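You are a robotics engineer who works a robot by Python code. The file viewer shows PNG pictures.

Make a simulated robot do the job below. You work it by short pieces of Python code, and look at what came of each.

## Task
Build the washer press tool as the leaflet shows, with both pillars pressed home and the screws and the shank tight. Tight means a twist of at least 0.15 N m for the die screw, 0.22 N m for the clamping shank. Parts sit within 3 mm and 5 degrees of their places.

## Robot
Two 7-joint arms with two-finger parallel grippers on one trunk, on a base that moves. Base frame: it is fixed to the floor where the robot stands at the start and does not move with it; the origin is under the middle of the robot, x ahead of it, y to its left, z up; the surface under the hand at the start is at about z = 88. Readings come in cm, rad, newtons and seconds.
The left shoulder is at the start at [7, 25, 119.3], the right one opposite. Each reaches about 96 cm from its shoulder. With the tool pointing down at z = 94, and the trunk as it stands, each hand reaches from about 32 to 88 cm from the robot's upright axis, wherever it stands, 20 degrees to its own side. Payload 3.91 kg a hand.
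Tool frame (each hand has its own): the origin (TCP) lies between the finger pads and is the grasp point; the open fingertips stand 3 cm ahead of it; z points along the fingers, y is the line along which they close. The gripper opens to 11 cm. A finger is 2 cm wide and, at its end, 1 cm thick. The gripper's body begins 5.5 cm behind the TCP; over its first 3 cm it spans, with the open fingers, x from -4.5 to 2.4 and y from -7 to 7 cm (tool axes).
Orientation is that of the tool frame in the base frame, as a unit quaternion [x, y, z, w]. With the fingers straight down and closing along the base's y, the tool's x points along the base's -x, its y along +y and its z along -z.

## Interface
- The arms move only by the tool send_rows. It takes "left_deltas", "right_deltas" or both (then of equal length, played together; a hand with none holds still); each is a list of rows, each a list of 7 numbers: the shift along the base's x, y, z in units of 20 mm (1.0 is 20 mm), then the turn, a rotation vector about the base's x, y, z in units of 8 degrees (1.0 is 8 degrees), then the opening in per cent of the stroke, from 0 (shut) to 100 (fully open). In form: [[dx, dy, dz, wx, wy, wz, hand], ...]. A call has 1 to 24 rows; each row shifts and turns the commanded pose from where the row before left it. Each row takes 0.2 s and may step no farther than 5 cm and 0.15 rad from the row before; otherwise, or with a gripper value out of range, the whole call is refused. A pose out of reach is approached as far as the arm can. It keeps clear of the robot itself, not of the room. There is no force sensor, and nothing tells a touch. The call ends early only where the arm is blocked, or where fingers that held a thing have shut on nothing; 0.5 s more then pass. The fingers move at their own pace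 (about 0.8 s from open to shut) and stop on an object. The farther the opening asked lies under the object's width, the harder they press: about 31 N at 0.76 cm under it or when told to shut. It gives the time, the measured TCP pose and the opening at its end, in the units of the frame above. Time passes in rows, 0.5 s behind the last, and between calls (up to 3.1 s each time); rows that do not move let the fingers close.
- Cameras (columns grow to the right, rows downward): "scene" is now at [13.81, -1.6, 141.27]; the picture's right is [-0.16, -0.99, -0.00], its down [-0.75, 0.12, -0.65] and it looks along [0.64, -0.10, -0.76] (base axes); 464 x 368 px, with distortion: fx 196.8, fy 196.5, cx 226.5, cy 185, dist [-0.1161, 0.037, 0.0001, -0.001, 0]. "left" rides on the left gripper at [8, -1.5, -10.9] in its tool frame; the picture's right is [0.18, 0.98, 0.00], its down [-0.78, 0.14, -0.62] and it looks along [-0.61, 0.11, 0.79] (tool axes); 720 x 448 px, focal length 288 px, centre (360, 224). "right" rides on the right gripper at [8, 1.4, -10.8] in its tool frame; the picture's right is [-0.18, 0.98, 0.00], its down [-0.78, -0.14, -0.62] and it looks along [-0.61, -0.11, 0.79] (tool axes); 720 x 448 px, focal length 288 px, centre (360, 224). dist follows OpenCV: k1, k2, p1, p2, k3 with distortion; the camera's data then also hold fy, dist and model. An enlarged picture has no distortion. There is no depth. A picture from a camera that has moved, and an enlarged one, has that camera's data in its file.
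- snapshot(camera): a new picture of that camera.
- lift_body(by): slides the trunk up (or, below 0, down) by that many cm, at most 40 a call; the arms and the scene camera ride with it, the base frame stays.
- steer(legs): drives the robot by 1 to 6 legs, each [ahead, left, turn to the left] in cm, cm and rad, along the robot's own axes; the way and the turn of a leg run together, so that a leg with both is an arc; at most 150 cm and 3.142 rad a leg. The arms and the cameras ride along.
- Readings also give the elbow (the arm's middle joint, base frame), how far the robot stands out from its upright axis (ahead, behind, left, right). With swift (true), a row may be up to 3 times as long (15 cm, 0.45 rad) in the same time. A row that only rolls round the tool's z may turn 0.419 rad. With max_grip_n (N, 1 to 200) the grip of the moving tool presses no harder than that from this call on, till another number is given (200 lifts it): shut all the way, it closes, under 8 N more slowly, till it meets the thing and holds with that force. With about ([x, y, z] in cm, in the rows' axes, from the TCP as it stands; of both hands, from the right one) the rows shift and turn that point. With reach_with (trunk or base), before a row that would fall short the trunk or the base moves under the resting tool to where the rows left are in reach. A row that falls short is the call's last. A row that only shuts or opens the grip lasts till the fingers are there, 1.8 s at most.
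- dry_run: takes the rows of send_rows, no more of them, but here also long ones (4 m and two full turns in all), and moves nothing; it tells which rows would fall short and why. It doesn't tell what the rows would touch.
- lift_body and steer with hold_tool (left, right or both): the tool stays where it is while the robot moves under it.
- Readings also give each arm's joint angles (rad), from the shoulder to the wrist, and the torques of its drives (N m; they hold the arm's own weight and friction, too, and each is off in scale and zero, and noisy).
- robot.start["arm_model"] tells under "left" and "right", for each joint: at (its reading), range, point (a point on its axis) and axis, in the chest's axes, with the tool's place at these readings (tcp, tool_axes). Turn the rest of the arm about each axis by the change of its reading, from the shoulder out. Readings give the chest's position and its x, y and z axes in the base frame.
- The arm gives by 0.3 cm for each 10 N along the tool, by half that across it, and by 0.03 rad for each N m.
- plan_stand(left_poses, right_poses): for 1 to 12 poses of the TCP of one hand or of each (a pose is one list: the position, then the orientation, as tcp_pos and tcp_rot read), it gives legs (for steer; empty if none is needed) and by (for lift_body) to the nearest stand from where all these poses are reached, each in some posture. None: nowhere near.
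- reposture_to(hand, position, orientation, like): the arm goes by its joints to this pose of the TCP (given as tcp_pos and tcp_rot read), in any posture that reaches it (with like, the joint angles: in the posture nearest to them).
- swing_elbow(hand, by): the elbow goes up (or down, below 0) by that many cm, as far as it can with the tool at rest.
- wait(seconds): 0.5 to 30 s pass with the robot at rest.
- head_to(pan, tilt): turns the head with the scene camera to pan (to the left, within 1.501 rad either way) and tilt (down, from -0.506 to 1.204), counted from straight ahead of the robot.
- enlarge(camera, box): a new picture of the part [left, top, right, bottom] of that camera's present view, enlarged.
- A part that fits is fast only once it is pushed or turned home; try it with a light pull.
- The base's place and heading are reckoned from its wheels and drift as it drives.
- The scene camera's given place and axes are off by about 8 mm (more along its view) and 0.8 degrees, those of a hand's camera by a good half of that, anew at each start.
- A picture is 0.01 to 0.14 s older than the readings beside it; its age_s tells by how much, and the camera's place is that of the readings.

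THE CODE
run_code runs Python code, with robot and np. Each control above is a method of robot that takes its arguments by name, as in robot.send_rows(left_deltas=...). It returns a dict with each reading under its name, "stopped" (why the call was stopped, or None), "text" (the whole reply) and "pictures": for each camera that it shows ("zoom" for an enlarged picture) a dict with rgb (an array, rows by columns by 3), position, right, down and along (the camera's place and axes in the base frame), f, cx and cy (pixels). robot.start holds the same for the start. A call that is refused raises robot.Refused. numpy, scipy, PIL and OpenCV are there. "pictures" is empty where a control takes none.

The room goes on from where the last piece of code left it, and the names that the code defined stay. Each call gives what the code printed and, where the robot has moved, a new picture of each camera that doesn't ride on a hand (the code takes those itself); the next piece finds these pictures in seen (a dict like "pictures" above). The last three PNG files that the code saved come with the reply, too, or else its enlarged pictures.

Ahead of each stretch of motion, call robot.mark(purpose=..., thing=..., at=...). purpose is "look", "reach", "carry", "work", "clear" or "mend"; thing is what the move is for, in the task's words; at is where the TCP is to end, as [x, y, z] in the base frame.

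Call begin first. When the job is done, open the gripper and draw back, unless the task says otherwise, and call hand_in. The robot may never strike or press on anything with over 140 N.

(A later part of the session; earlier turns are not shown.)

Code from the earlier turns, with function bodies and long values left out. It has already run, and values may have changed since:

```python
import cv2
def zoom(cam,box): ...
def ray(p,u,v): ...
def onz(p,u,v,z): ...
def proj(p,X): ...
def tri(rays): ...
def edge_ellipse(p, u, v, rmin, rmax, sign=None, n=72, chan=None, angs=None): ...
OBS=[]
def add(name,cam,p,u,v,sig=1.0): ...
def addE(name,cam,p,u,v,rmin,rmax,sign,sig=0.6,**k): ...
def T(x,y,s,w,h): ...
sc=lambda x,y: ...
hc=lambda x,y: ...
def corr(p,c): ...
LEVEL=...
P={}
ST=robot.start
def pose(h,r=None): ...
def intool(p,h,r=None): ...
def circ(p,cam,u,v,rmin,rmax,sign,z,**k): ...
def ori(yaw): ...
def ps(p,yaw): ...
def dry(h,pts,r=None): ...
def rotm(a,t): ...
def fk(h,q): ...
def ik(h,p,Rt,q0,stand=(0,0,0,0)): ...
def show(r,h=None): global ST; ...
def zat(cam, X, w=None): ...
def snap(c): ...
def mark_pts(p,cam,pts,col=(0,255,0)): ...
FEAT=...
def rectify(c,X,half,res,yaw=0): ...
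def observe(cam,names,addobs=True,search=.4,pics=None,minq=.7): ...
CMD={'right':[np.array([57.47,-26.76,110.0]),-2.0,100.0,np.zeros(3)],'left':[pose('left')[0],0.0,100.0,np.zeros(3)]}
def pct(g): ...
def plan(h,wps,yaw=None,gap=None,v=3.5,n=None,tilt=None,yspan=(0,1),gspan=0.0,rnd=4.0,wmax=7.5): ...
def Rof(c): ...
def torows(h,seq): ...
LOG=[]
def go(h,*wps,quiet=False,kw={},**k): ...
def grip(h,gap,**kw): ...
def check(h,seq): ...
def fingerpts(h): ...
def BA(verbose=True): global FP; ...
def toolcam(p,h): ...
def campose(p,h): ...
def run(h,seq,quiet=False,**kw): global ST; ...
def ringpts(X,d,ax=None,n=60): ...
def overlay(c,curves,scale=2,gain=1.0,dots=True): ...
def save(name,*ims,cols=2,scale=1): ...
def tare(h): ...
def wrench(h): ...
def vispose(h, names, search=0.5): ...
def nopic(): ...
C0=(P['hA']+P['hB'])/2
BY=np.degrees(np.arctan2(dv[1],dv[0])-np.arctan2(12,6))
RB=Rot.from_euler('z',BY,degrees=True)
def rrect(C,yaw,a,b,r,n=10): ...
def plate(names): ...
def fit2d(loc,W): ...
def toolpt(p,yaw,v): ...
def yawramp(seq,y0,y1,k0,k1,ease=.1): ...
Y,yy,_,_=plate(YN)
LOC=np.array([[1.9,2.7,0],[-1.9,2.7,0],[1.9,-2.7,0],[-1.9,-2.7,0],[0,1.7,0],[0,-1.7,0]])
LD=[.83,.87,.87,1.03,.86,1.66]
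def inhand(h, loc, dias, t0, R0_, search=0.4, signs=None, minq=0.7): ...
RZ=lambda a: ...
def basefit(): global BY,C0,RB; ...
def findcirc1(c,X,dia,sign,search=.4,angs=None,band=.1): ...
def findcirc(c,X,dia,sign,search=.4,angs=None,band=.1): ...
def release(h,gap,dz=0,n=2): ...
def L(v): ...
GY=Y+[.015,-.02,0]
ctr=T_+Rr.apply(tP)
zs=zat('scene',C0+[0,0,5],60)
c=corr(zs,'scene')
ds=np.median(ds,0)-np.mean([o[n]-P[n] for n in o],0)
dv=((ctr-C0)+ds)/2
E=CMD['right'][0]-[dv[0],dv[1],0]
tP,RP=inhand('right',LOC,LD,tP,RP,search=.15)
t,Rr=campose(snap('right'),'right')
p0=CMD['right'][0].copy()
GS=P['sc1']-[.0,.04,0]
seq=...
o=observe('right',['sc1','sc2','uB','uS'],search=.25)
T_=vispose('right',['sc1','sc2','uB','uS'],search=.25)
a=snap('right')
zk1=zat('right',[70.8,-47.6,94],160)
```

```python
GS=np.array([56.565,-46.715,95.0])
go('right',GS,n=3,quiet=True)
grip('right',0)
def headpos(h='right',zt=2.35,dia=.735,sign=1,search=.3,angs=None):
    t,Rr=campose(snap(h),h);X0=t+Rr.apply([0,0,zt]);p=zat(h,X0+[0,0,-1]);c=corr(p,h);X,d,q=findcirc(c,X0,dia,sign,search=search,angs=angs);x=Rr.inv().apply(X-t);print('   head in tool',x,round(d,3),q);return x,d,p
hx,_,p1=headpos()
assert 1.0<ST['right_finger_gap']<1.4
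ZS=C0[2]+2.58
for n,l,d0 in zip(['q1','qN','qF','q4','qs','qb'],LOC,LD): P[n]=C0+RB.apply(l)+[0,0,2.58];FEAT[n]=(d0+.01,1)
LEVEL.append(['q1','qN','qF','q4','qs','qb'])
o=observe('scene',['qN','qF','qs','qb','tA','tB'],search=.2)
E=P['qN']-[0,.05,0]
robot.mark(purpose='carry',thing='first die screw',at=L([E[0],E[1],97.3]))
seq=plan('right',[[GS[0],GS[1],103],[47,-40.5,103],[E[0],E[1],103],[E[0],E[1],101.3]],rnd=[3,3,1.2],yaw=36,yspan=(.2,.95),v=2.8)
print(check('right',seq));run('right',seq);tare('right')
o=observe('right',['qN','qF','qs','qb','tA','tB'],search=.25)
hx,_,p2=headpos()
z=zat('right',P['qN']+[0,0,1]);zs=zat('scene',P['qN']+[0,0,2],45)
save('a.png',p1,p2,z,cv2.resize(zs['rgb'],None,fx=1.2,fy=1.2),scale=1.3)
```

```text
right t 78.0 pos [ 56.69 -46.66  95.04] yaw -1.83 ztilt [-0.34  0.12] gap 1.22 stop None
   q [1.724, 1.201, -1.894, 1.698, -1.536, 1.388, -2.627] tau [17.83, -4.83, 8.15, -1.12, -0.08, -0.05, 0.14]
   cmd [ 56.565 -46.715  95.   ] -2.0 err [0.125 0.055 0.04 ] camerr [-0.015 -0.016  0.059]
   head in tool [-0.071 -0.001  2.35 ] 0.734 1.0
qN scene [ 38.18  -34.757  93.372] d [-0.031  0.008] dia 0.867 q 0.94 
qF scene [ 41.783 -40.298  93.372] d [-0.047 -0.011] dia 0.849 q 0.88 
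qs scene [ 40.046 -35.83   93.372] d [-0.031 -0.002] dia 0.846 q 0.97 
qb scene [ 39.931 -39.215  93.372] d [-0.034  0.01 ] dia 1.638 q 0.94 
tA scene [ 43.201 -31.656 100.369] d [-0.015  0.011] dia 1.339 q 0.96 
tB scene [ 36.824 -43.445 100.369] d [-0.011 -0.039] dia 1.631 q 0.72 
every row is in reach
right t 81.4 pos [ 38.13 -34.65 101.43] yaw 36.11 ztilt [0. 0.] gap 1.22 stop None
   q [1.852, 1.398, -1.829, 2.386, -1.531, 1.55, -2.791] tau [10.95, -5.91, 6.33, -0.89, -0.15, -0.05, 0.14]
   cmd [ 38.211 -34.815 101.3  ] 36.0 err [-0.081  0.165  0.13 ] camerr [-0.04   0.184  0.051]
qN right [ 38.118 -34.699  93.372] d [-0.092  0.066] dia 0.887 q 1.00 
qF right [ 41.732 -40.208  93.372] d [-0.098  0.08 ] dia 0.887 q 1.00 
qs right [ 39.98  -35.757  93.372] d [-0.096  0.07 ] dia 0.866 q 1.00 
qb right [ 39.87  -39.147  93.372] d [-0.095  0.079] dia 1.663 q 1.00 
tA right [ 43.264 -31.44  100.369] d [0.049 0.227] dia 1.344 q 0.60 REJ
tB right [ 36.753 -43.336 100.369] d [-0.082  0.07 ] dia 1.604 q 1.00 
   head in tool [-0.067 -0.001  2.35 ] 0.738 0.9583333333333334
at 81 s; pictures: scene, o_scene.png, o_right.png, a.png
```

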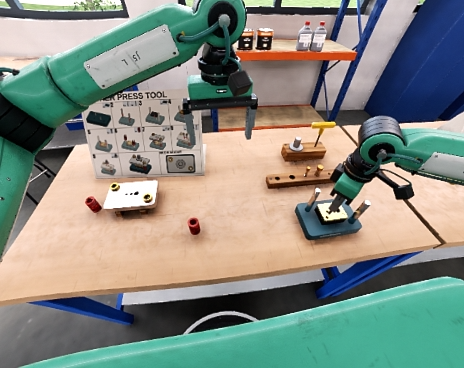

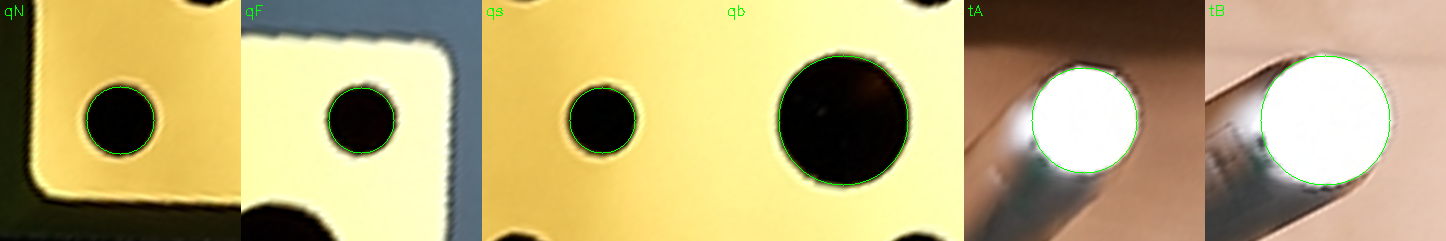

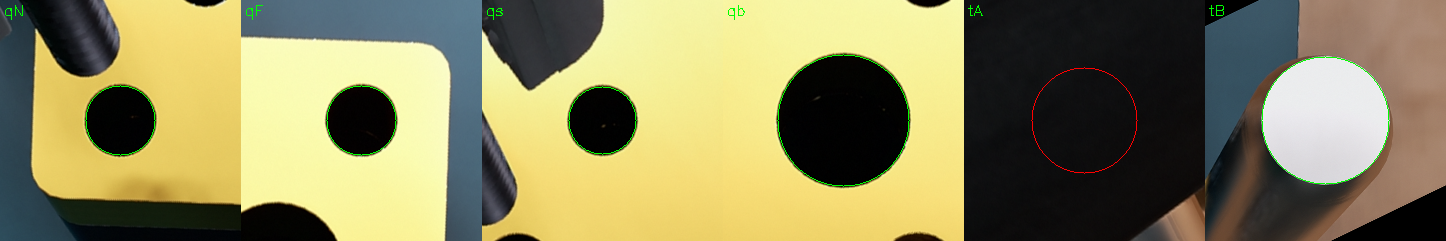

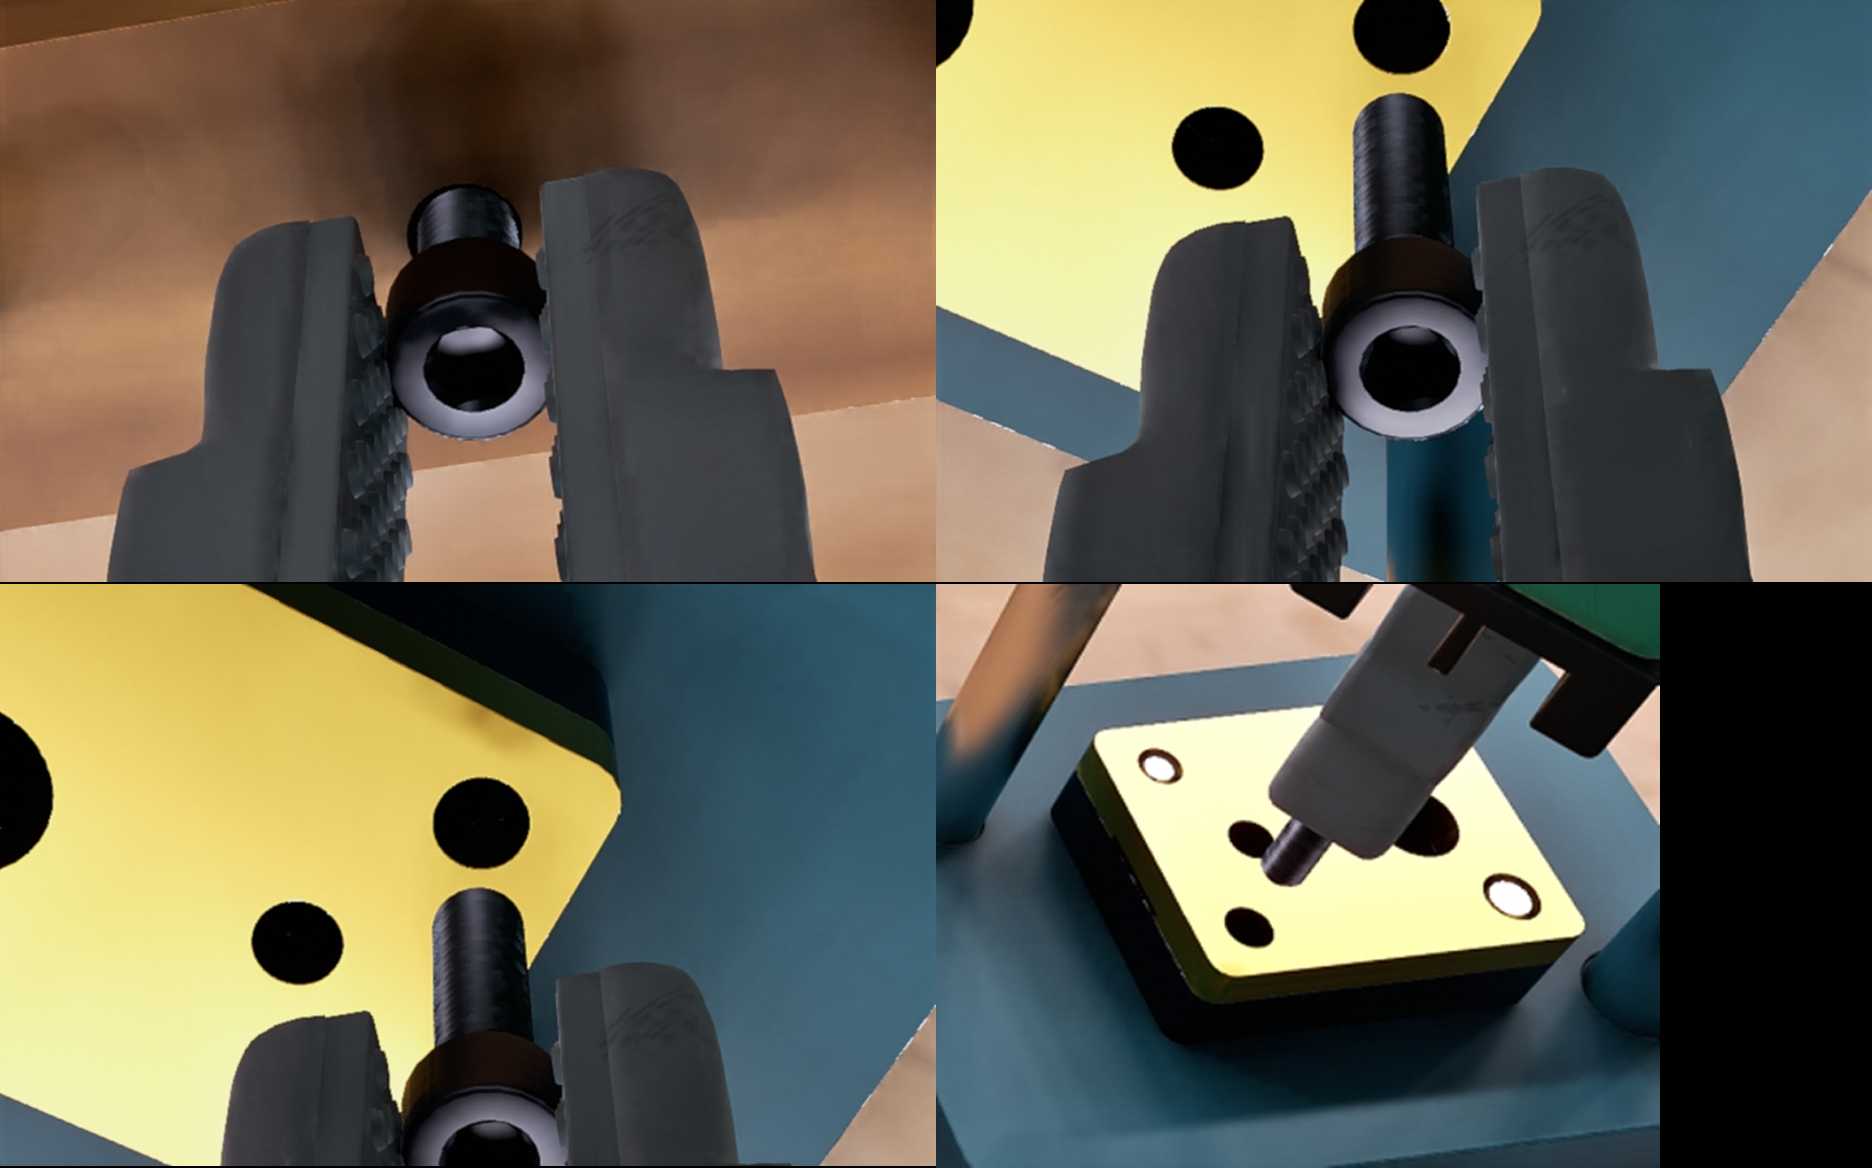

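```python
QF=['qN','qF','qs','qb','tB']
T_=vispose('right',QF,search=.25)
c=corr(z,'right');t,Rr=campose(z,'right')
print('hole tool',Rr.inv().apply(P['qN']-T_))
cs=corr(zs,'scene');Xs,_,_=findcirc(cs,P['qN'],.87,1,search=.2)
for zt in (5.6,5.8,6.0,6.2):
    X,d,q=findcirc(c,t+Rr.apply([-.07,0,zt]),.78,1,search=.3,angs=np.arange(140,270,3));x=Rr.inv().apply(X-t);W=T_+Rr.apply(x)
    X2,d2,q2=findcirc(cs,W,.78,1,search=.5,angs=np.arange(70,200,3))
    print(zt,x,round(d,3),q,'rel hole',W-P['qN'],'scene',X2-Xs,round(d2,2),q2)
nopic()
```

```text
vis [ 38.258 -34.704 101.36 ] vis-cmd [0.048 0.111 0.06 ] 5 [0.005 0.007 0.004 0.006 0.011]
hole tool [0.07  0.005 7.989]
5.6 [ 0.203 -0.017  5.6  ] 0.751 1.0 rel hole [-0.098 -0.089  2.389] scene [-0.157  0.433  2.389] 0.73 0.9545454545454546
5.8 [ 0.107 -0.032  5.8  ] 0.755 0.9772727272727273 rel hole [-0.011 -0.045  2.189] scene [-0.058  0.294  2.189] 0.72 0.9090909090909091
6.0 [ 0.006 -0.049  6.   ] 0.768 0.9772727272727273 rel hole [ 0.081 -0.     1.989] scene [0.05  0.145 1.989] 0.73 0.9545454545454546
6.2 [-0.092 -0.065  6.2  ] 0.774 0.9772727272727273 rel hole [0.17  0.044 1.789] scene [0.159 0.    1.789] 0.73 0.9318181818181818
at 81 s; pictures: n.png
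```

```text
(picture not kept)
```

```python
E=CMD['right'][0]+[-.14,-.04,0]
go('right',[E[0],E[1],100.4],[E[0],E[1],99.05],n=6,rnd=.4)
F=wrench('right');T_=vispose('right',QF[1:],search=.25);hx,_,p1=headpos()
if abs(T_[2]-CMD['right'][0][2]-.08)<.12 and abs(hx[0]+.07)<.05:
    go('right',[E[0],E[1],96.75],n=6)
    F=wrench('right');T_=vispose('right',QF[1:],search=.25);hx,_,p2=headpos()
zs=zat('scene',P['qN']+[0,0,1],45)
save('a.png',p2,cv2.resize(zs['rgb'],None,fx=1.2,fy=1.2),scale=1.3)
```

```text
right t 82.8 pos [ 38.15 -34.71  99.18] yaw 36.11 ztilt [0. 0.] gap 1.22 stop None
   q [1.803, 1.401, -1.854, 2.389, -1.588, 1.506, -2.789] tau [10.68, -5.74, 5.72, -1.1, -0.12, -0.14, 0.16]
   cmd [ 38.071 -34.855  99.05 ] 36.0 err [0.079 0.145 0.13 ] camerr [-0.019  0.128  0.143]
   load on hand [-0.33  0.34  1.79 -0.15 -0.04  0.02]
   vis [ 38.183 -34.788  99.142] vis-cmd [0.113 0.067 0.092] 3 [0.016 0.004 0.02 ]
   head in tool [-0.068  0.     2.35 ] 0.738 0.9583333333333334
right t 84.1 pos [ 38.15 -34.76  96.93] yaw 36.11 ztilt [-0.07 -0.14] gap 1.22 stop None
   q [1.754, 1.396, -1.878, 2.384, -1.648, 1.463, -2.784] tau [8.92, -5.18, 4.58, 0.54, 0.12, -0.39, 0.18]
   cmd [ 38.071 -34.855  96.75 ] 36.0 err [0.079 0.095 0.18 ] camerr [0.071 0.076 0.353]
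   load on hand [ 4.55 -0.52  5.8  -0.32  0.82  0.03]
   vis [ 38.193 -34.808  96.977] vis-cmd [0.123 0.047 0.227] 3 [0.005 0.001 0.004]
   head in tool [-0.061 -0.003  2.35 ] 0.738 0.9861111111111112
at 84 s; pictures: scene, a.png
```

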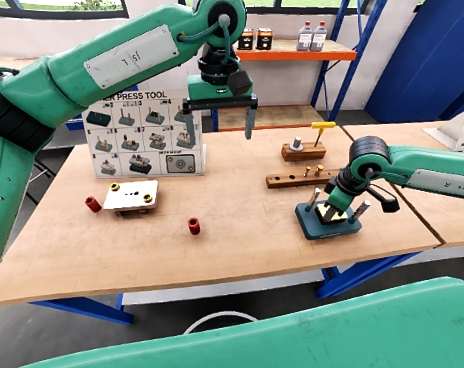

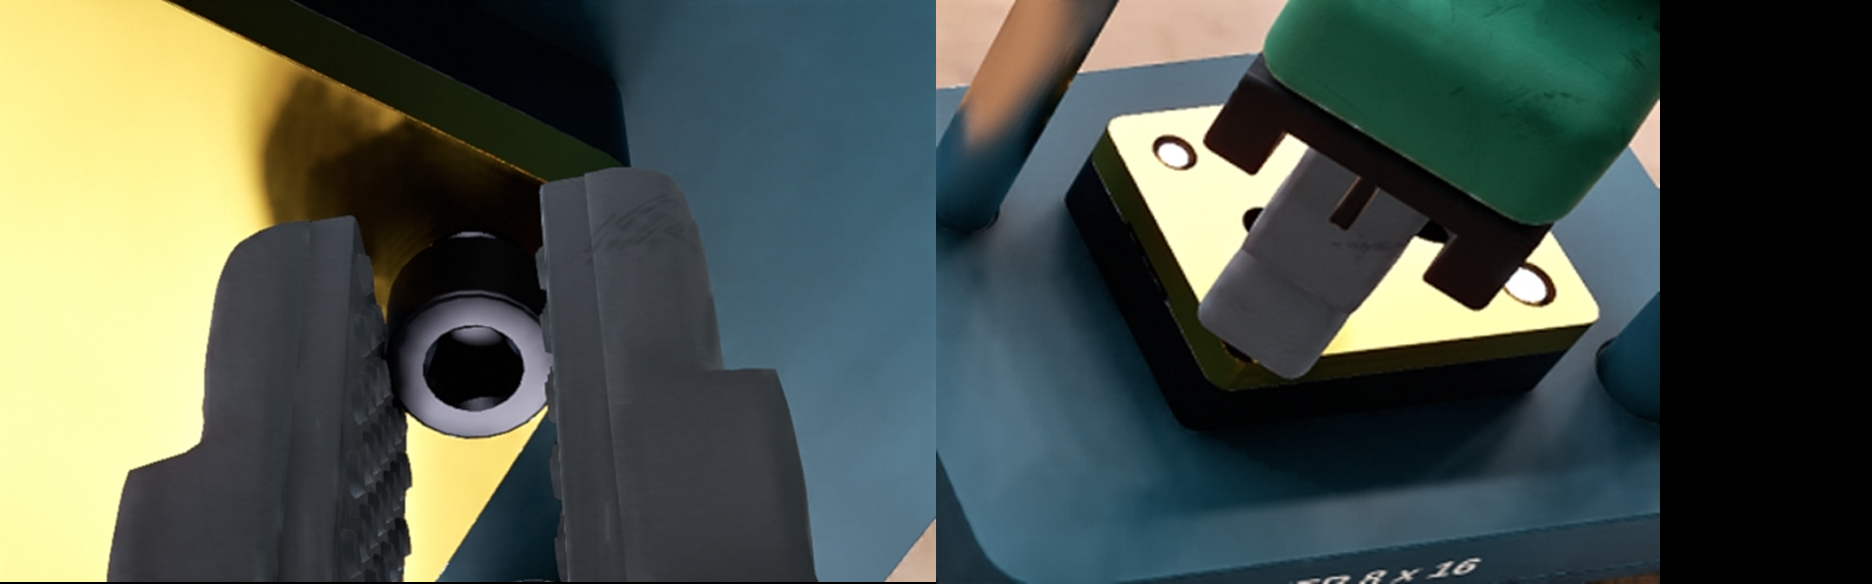

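```python
def rollseq(h,y1,p_first=None,p_last=None,gap=None,step=22.0):
    c=CMD[h];g=c[2] if gap is None else pct(gap);tot=y1-c[1];s=np.sign(tot);a=abs(tot)
    e=min(7.5,a/2);mid=a-2*e
    if mid>1e-6:
        n=int(np.ceil(mid/step+.6));w=np.ones(n);w[0]=w[-1]=.7;w=list(w/w.sum()*mid)
    else:w=[]
    ys=c[1]+s*np.cumsum([e]+w+[e]);pa=c[0] if p_first is None else np.array(p_first,float);pb=pa if p_last is None else np.array(p_last,float)
    return [[(pa if k<len(ys)-1 else pb).copy(),float(y),g,c[3]] for k,y in enumerate(ys)]
robot.mark(purpose='work',thing='first die screw',at=[38.2,-34.8,96.5])
AX=np.array([38.19,-34.83,0])
run('right',rollseq('right',-290,AX+[0,0,96.72],AX+[0,0,96.68],step=18))
F=wrench('right');T_=vispose('right',['qF','qs','qb','tA','tB','uS','uB'],search=.25);hx,_,p2=headpos()
zs=zat('scene',P['qN']+[0,0,1],45)
save('a.png',p2,cv2.resize(zs['rgb'],None,fx=1.2,fy=1.2),scale=1.3)
```

```text
right t 88.6 pos [ 38.09 -34.68  96.73] yaw 69.89 ztilt [ 0.07 -0.09] gap 1.22 stop None
   q [1.728, 1.396, -1.852, 2.381, -1.646, 1.466, 2.906] tau [10.19, -5.15, 5.92, 0.12, -0.25, -0.41, 0.17]
   cmd [ 38.19 -34.83  96.68] -290.0 err [-0.1   0.15  0.05] camerr [-0.083  0.009  0.124]
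   load on hand [ 3.48  0.24  2.42 -0.29  0.94  0.03]
   vis [ 38.215 -34.814  96.835] vis-cmd [0.025 0.016 0.155] 6 [0.011 0.017 0.005 0.011 0.008 0.011]
   head in tool [-0.06  -0.005  2.35 ] 0.741 0.9861111111111112
at 89 s; pictures: scene, a.png
```

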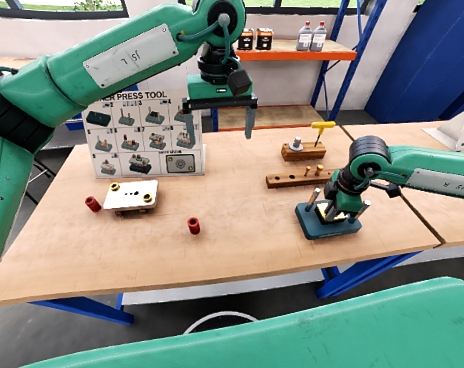

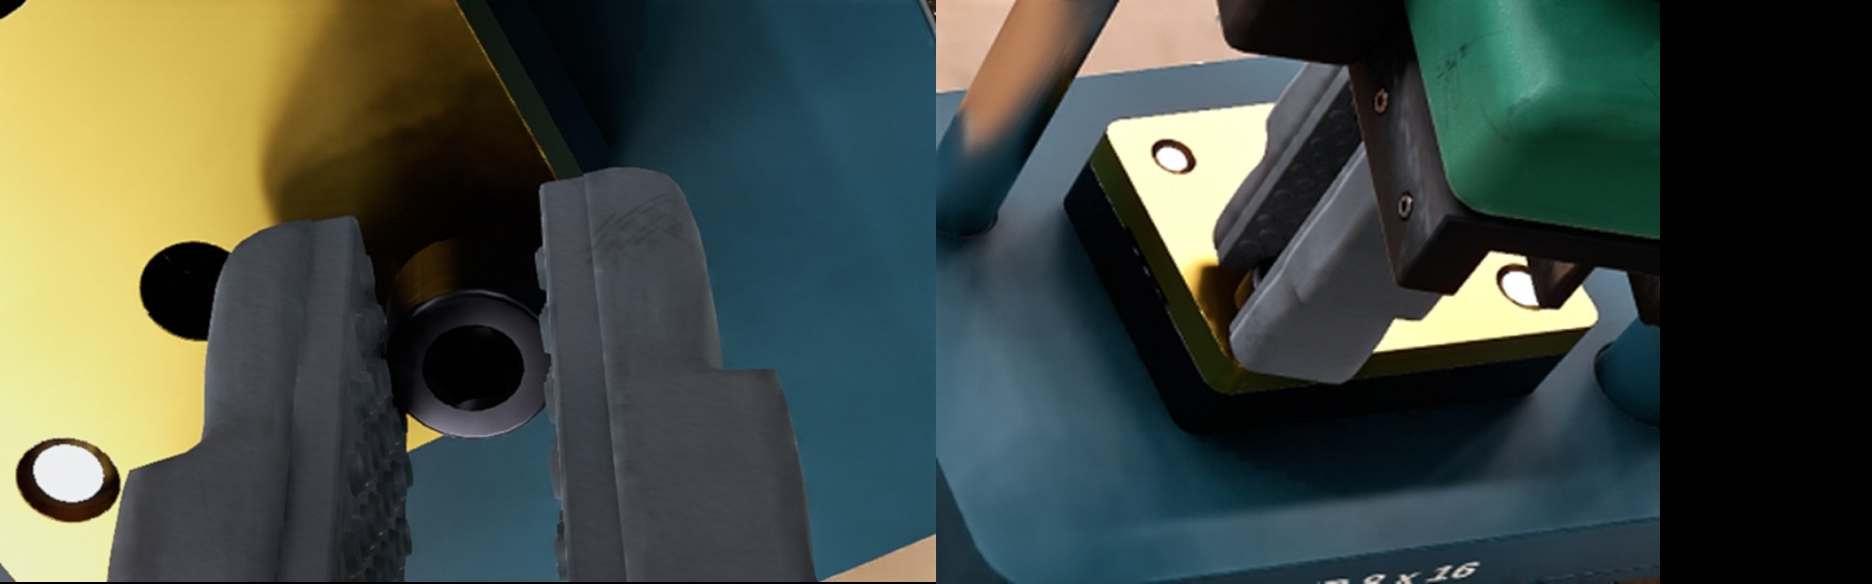

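```python
def stroke(h,AX,z0,z1,ya,yb,opn=2.2,step=20):
    c=CMD[h]
    seq=[[c[0].copy(),c[1],pct(opn),c[3]]]
    seq+=rollseq(h,ya,None,AX+[0,0,z0],gap=opn,step=22.5)
    seq+=[[AX+[0,0,z0],ya,0.0,c[3]]]
    run(h,seq,quiet=True)
    t7=ST[h+'_joint torques'][6];g=ST[h+'_finger_gap'];print('regrip gap',g,'tau7',t7)
    return g
g=stroke('right',AX,96.74,96.6,36,-290);hx,_,p1=headpos();assert 1.1<g<1.4
run('right',rollseq('right',-290,AX+[0,0,96.63],AX+[0,0,96.58],step=19))
VF=['qF','qs','qb','tA','tB','uS','uB']
F=wrench('right');T_=vispose('right',VF,search=.25);hx,_,p2=headpos()
o=observe('scene',['tA','uS','uB','sc2','dwA'],addobs=False,search=.2)
save('a.png',p1,p2,scale=1.3)
```

```text
regrip gap 1.15 tau7 0.19
   head in tool [ 0.063 -0.006  2.35 ] 0.737 0.9583333333333334
right t 97.3 pos [ 38.17 -34.67  96.71] yaw 69.80 ztilt [-0.19 -0.13] gap 1.15 stop None
   q [1.714, 1.395, -1.838, 2.381, -1.649, 1.466, 2.909] tau [9.91, -4.25, 5.5, -0.39, 0.01, -0.39, 0.17]
   cmd [ 38.19 -34.83  96.58] -290.0 err [-0.02  0.16  0.13] camerr [0.036 0.12  0.167]
   load on hand [ 3.74  2.73  2.86 -0.88  0.76  0.03]
   vis [ 38.26  -34.706  96.779] vis-cmd [0.07  0.124 0.199] 6 [0.019 0.012 0.019 0.007 0.026 0.019]
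   head in tool [0.055 0.003 2.35 ] 0.74 0.9444444444444444
tA scene [ 43.202 -31.662 100.369] d [-0.013  0.005] dia 1.333 q 0.89 
uS scene [ 57.011 -37.168  94.914] d [-0.036  0.021] dia 1.214 q 0.79 
uB scene [ 56.809 -41.673  94.92 ] d [-0.038  0.002] dia 2.012 q 0.75 
sc2 scene [ 56.641 -51.226  92.809] d [ 0.204 -0.065] dia 0.778 q 0.64 REJ
dwA scene [ 41.984 -34.913  93.306] d [-0.016 -0.023] dia 0.577 q 0.89
at 97 s; pictures: scene, o_scene.png, a.png
```

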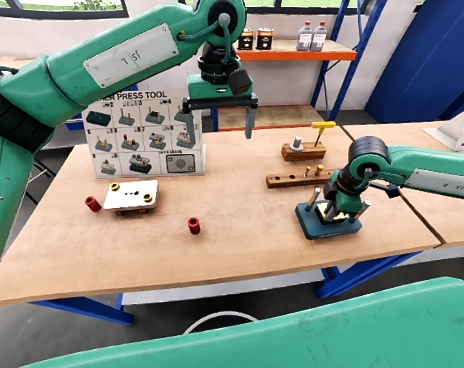

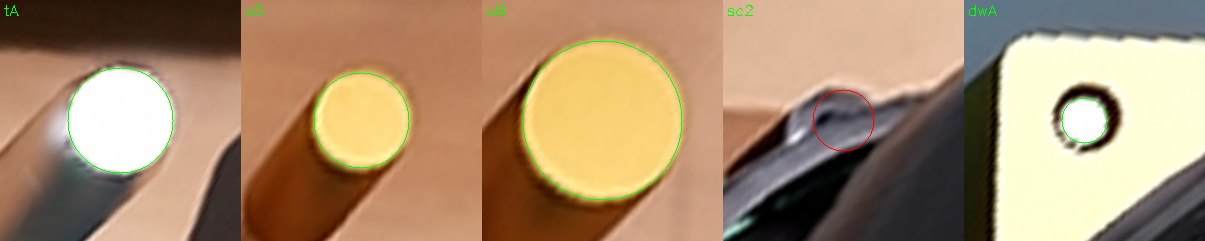

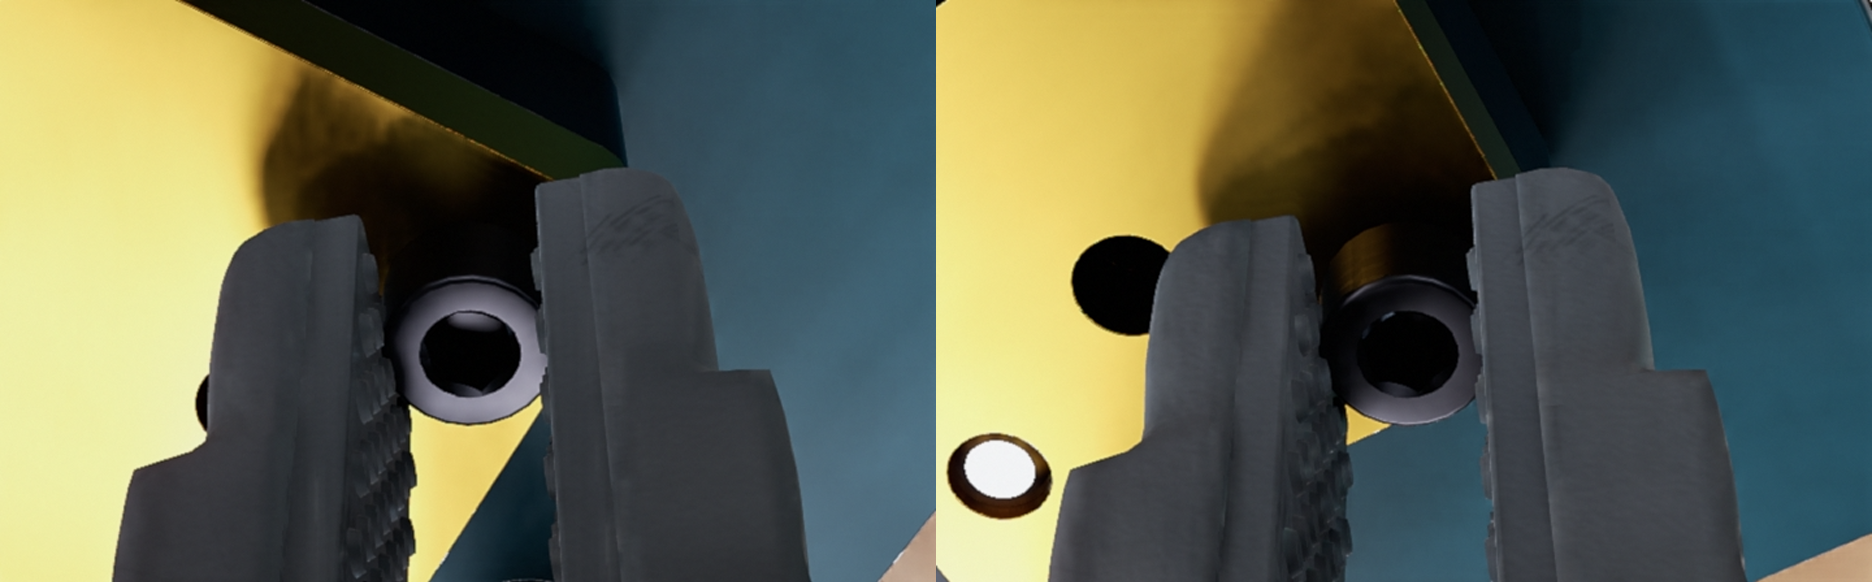

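```python
AX=np.array([38.16,-34.85,0])
g=stroke('right',AX,96.62,96.5,36,-290);hx,_,p1=headpos();T_=vispose('right',VF,search=.25);assert 1.1<g<1.4
run('right',rollseq('right',-290,AX+[0,0,96.52],AX+[0,0,96.48],step=19))
F=wrench('right');T_=vispose('right',VF,search=.25);hx,_,p2=headpos()
save('a.png',overlay(p1,[],1.3,2),overlay(p2,[],1.3,2))
```

```text
regrip gap 1.2 tau7 0.17
   head in tool [ 0.014 -0.009  2.35 ] 0.741 1.0
   vis [ 38.274 -34.758  96.689] vis-cmd [0.114 0.092 0.069] 3 [0.006 0.004 0.01 ]
right t 106.5 pos [ 38.24 -34.75  96.6 ] yaw 70.37 ztilt [-0.04  0.25] gap 1.19 stop None
   q [1.719, 1.396, -1.852, 2.379, -1.653, 1.457, 2.899] tau [11.17, -3.35, 5.97, -0.9, -0.34, 0.35, 0.09]
   cmd [ 38.16 -34.85  96.48] -290.0 err [0.08 0.1  0.12] camerr [0.001 0.06  0.202]
   load on hand [ 4.55  6.4  -0.65 -0.77  0.79 -0.05]
   vis [ 38.249 -34.73   96.588] vis-cmd [0.089 0.12  0.108] 6 [0.012 0.003 0.009 0.012 0.009 0.002]
   head in tool [ 0.01  -0.011  2.35 ] 0.745 0.9166666666666666
at 107 s; pictures: scene, a.png
```

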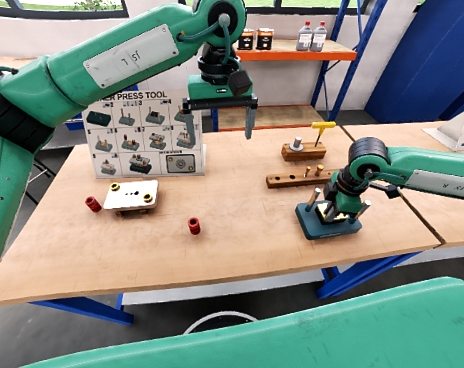

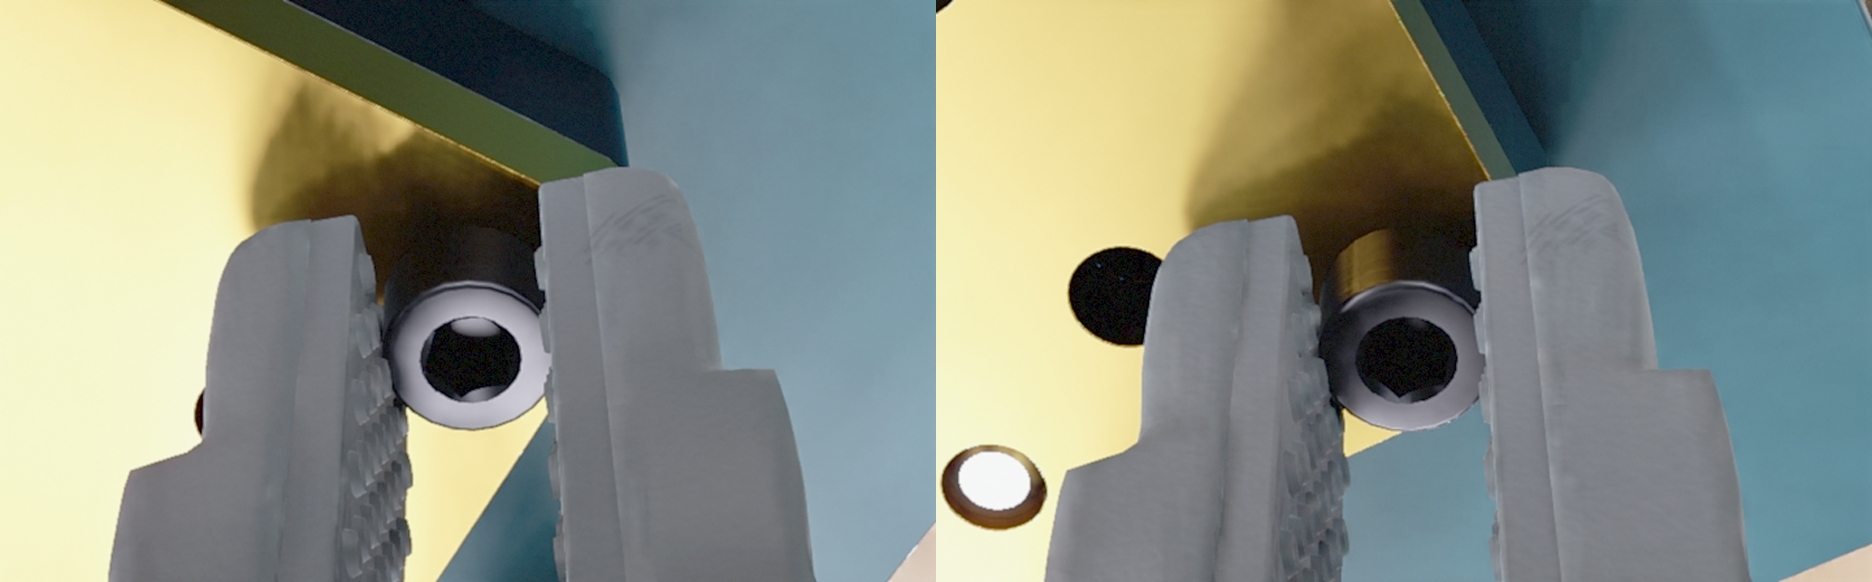

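```python
def toolrect(p,h,x,half=.8,res=.004,gain=2.2):
    c=toolcam(p,h);im=rectify(c,np.array(x,float),half,res);return np.clip(255*(im/255.)**(1/gain),0,255).astype(np.uint8)
def avgz(cam,X,w=None,n=4):
    ps_=[zat(cam,X,w) for _ in range(n)];p=dict(ps_[0]);p['rgb']=np.mean([q['rgb'] for q in ps_],0).round().astype(np.uint8);return p
t,Rr=campose(snap('right'),'right');p3=avgz('right',t+Rr.apply([0,0,2.6]),60)
c=toolcam(p3,'right')
zpl=T_[2]-P['qs'][2];print('plate at tool z',zpl,'axis in tool',Rr.inv().apply(P['qN']-T_))
im=overlay(c,[ringpts([hx[0],hx[1],zpl],1.3,n=40),ringpts([hx[0],hx[1],2.35],1.3,n=40)],1.3,2)
save('a.png',toolrect(p1,'right',hx),toolrect(p2,'right',hx),toolrect(p3,'right',hx),cols=3);save('b.png',im)
print([ (l[2]['right_joint torques'][6]) for l in LOG])
```

```text
plate at tool z 3.2165333609879525 axis in tool [0.052 0.019 3.216]
[0.15, 0.16, 0.08, 0.04, 0.19, 0.09, 0.2, 0.1, 0.07, 0.11, 0.09, 0.11, 0.12, 0.08, 0.14, 0.13, 0.09, 0.08, 0.12, 0.09, 0.09, 0.09, 0.15, 0.15, 0.07, 0.12, 0.09, 0.1, 0.17, 0.14, 0.17, 0.09, 0.18, 0.19, 0.17, 0.13, 0.14, 0.14, 0.16, 0.18, 0.17, 0.19, 0.17, 0.17, 0.09]
at 107 s; pictures: a.png, b.png
```

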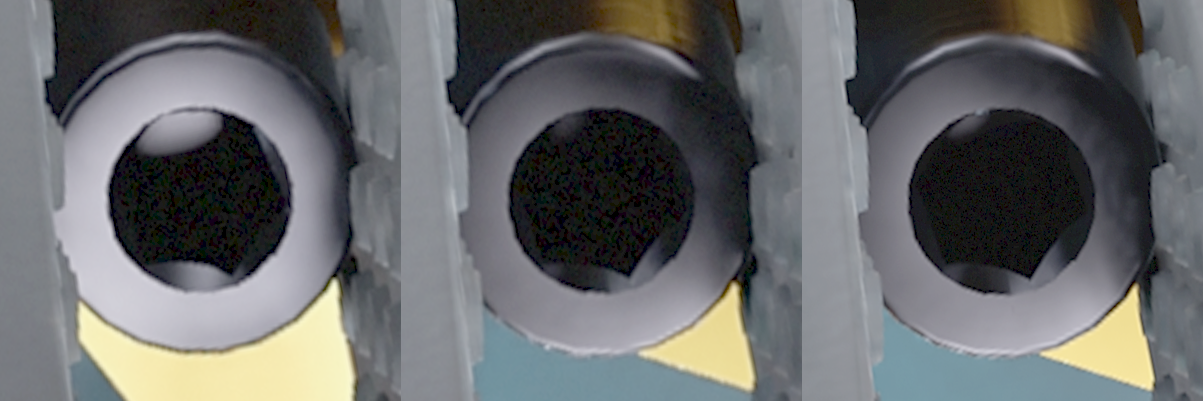

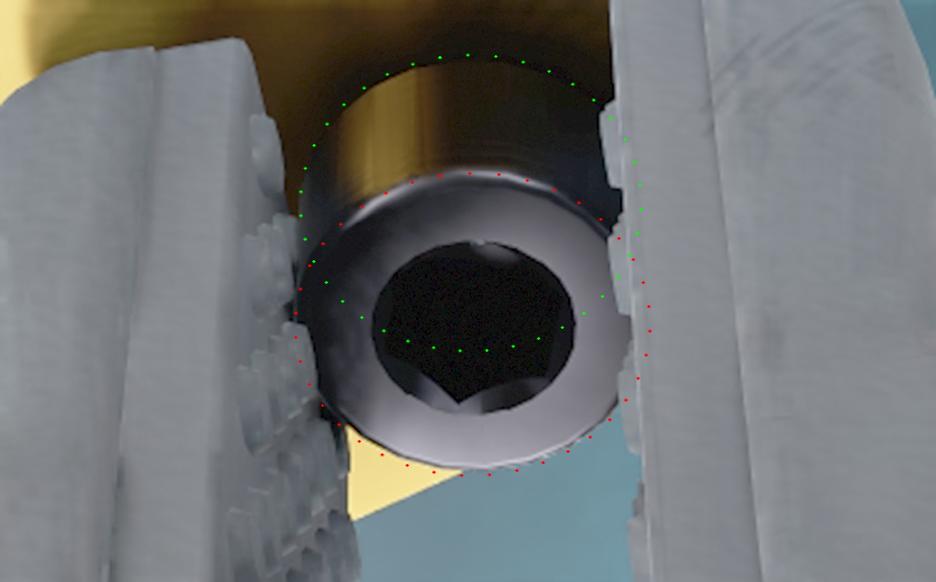

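```python
AX=np.array([38.16,-34.82,0])
def hexpic(h='right',zt=2.3):
    hx,_,_=headpos(h,zt);t,Rr=campose(snap(h),h);return toolrect(avgz(h,t+Rr.apply([0,0,zt+.2]),60,3),h,hx)
g=stroke('right',AX,96.54,96.5,36,-290);i1=hexpic();T_=vispose('right',VF,search=.25);assert 1.1<g<1.4
run('right',rollseq('right',-290,AX+[0,0,96.45],AX+[0,0,96.42],step=19))
F=wrench('right');T_=vispose('right',VF,search=.25);i2=hexpic()
save('a.png',i1,i2)
```

```text
regrip gap 1.16 tau7 0.16
   head in tool [ 0.024 -0.001  2.3  ] 0.736 0.9027777777777778
   vis [ 38.271 -34.782  96.575] vis-cmd [0.111 0.038 0.035] 3 [0.01  0.005 0.014]
right t 115.5 pos [ 38.14 -34.85  96.51] yaw 70.21 ztilt [0.09 0.07] gap 1.16 stop None
   q [1.705, 1.396, -1.841, 2.381, -1.658, 1.456, 2.902] tau [11.66, -4.43, 7.25, -0.37, -0.12, -0.12, 0.03]
   cmd [ 38.16 -34.82  96.42] -290.0 err [-0.02 -0.03  0.09] camerr [-0.096  0.045  0.134]
   load on hand [ 3.36  3.32 -3.38 -0.71  0.63 -0.11]
   vis [ 38.233 -34.754  96.514] vis-cmd [0.073 0.066 0.094] 6 [0.014 0.01  0.014 0.015 0.018 0.011]
   head in tool [ 0.021 -0.004  2.3  ] 0.741 0.9722222222222222
at 115 s; pictures: scene, a.png
```

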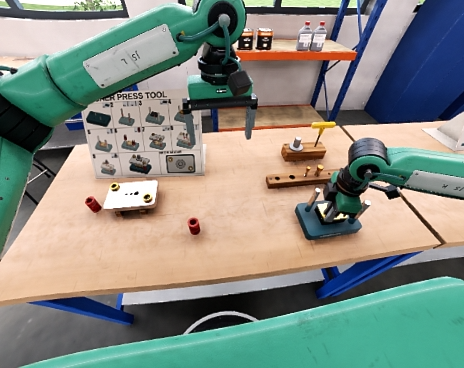

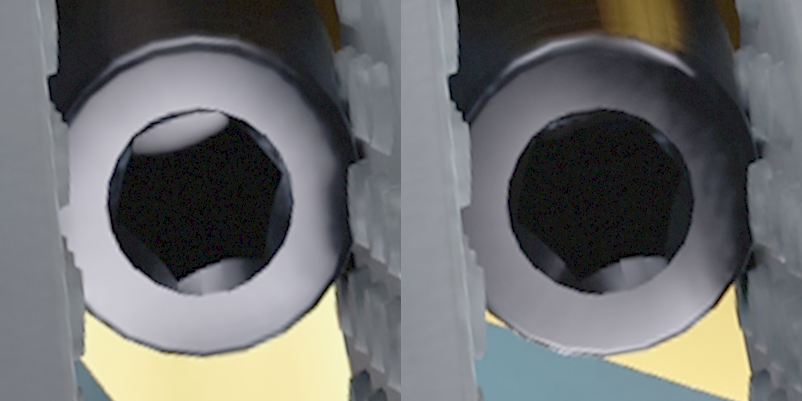

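```python
p0=CMD['right'][0].copy()
robot.mark(purpose='clear',thing='first die screw',at=L([p0[0],p0[1],100]))
release('right',2.6,.05,1)
GS=P['sc2']-[.03,.05,0];GS[2]=95.0
robot.mark(purpose='reach',thing='second die screw',at=L(GS))
seq=plan('right',[[p0[0],p0[1],100],[45,-41.5,100.5],[GS[0],GS[1],100],[GS[0],GS[1],97.2]],rnd=[2,3,1.8],n=24)
yawramp(seq,-290,-115,1,24,.07)
print(max(abs(r[5]) for r in torows('right',seq))*8,check('right',seq));run('right',seq)
o=observe('right',['sc2','uB','uS','tA','tB'],search=.25);T_=vispose('right',['sc2','uB','uS','tA','tB'],search=.25);print(P['sc2'])
hx,_,p1=headpos(zt=4.5)
```

```text
8.145417750795046 every row is in reach
right t 121.2 pos [ 56.53 -51.04  97.39] yaw -114.65 ztilt [-0.32  0.07] gap 2.57 stop None
   q [1.705, 1.257, -1.81, 1.637, -1.536, 1.457, -0.768] tau [17.01, -4.47, 8.49, -1.18, 0.0, 0.01, 0.16]
   cmd [ 56.407 -51.211  97.2  ] -115.0 err [0.123 0.171 0.19 ] camerr [0.075 0.148 0.151]
sc2 right [ 56.509 -51.019  92.809] d [0.072 0.143] dia 0.646 q 0.85 
uB right [ 56.89 -41.63  94.92] d [0.043 0.045] dia 1.994 q 0.76 
uS outside
tA outside
tB outside
   vis [ 56.477 -51.13   97.516] vis-cmd [0.07  0.081 0.316] 2 [0.015 0.015]
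[ 56.437 -51.161  92.809]
   head in tool [0.015 0.01  4.5  ] 0.745 0.7222222222222222
at 121 s; pictures: scene, o_right.png
```

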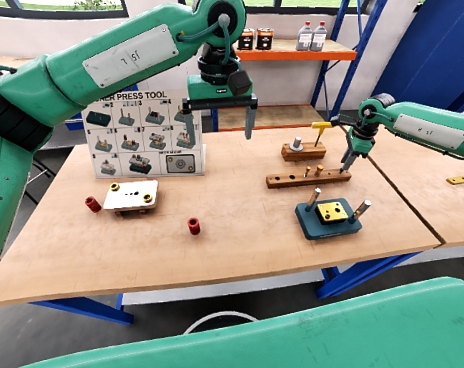

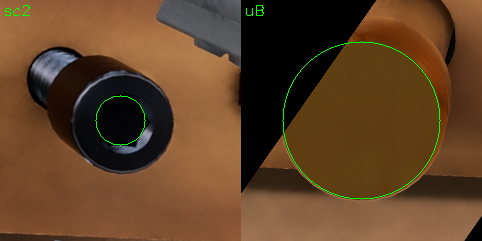

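```python
del OBS[-2:]
GS=CMD['right'][0].copy();GS[2]=95.0
go('right',GS,n=3,quiet=True)
grip('right',0)
hx,_,p1=headpos()
assert 1.0<ST['right_finger_gap']<1.4
E=P['qF']-[.06,.06,0]
robot.mark(purpose='carry',thing='second die screw',at=L([E[0],E[1],97.0]))
seq=plan('right',[[GS[0],GS[1],102.5],[E[0],E[1],102.5],[E[0],E[1],100.8]],rnd=[2.8,1.2],n=24)
yawramp(seq,-115,27,5,24,.08)
print(max(abs(r[5]) for r in torows('right',seq))*8,seq[5][0],check('right',seq));run('right',seq);tare('right')
QF=['qF','qs','qb','tB','tA','dwB']
o=observe('right',QF,search=.25);T_=vispose('right',QF,search=.25)
hx,_,p2=headpos()
z=zat('right',P['qF']+[0,0,1]);zs=zat('scene',P['qF']+[0,0,1],45)
c=corr(z,'right');t,Rr=campose(z,'right');print('hole tool',Rr.inv().apply(P['qF']-T_))
for zt in (6.0,6.15):
    X,d,q=findcirc(c,t+Rr.apply([0,0,zt]),.78,1,search=.3,angs=np.arange(130,260,3));x=Rr.inv().apply(X-t);W=T_+Rr.apply(x);print(zt,x,round(d,3),q,'rel hole',W-P['qF'])
save('a.png',overlay(c,[ringpts(X,.78,n=20)],1.3),overlay(corr(zs,'scene'),[ringpts(W,.78,n=12),ringpts(P['qF'],.87,n=12)],2))
```

```text
right t 123.0 pos [ 56.42 -51.01  95.06] yaw -114.75 ztilt [0.19 0.12] gap 1.21 stop None
   q [1.667, 1.258, -1.817, 1.639, -1.555, 1.407, -0.763] tau [15.99, -4.18, 7.92, -1.21, -0.03, -0.03, 0.08]
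   cmd [ 56.407 -51.211  95.   ] -115.0 err [0.013 0.201 0.06 ] camerr [-0.074  0.058  0.249]
   head in tool [-0.149  0.149  2.35 ] 0.742 0.5972222222222222
8.053731343283603 [ 56.407 -51.211  99.319] every row is in reach
right t 128.2 pos [ 41.69 -40.26 100.88] yaw 27.54 ztilt [-0.28  0.17] gap 1.21 stop None
   q [1.751, 1.45, -1.738, 2.229, -1.546, 1.566, -2.847] tau [11.2, -5.24, 6.82, -1.05, -0.11, -0.05, 0.16]
   cmd [ 41.771 -40.347 100.8  ] 27.0 err [-0.081  0.087  0.08 ] camerr [0.081 0.092 0.169]
qF right [ 41.818 -40.358  93.372] d [-0.013 -0.071] dia 0.893 q 0.88 
qs right [ 40.068 -35.895  93.372] d [-0.009 -0.068] dia 0.870 q 1.00 
qb right [ 39.95  -39.292  93.372] d [-0.015 -0.066] dia 1.670 q 1.00 
tB right [ 36.825 -43.49  100.369] d [-0.01  -0.085] dia 1.604 q 0.99 
tA right [ 43.15  -31.857 100.369] d [-0.066 -0.189] dia 1.290 q 0.40 REJ
dwB right [ 38.028 -40.246  93.301] d [-0.003 -0.084] dia 0.775 q 1.00 
   vis [ 41.87  -40.176 100.941] vis-cmd [0.1   0.171 0.141] 5 [0.007 0.001 0.009 0.005 0.013]
   head in tool [0.065 0.001 2.35 ] 0.734 1.0
hole tool [ 0.07  -0.102  7.57 ]
6.0 [0.151 0.045 6.   ] 0.755 1.0 rel hole [-0.135  0.091  1.57 ]
6.15 [0.079 0.035 6.15 ] 0.76 1.0 rel hole [-0.067  0.116  1.42 ]
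at 128 s; pictures: scene, o_right.png, a.png
```

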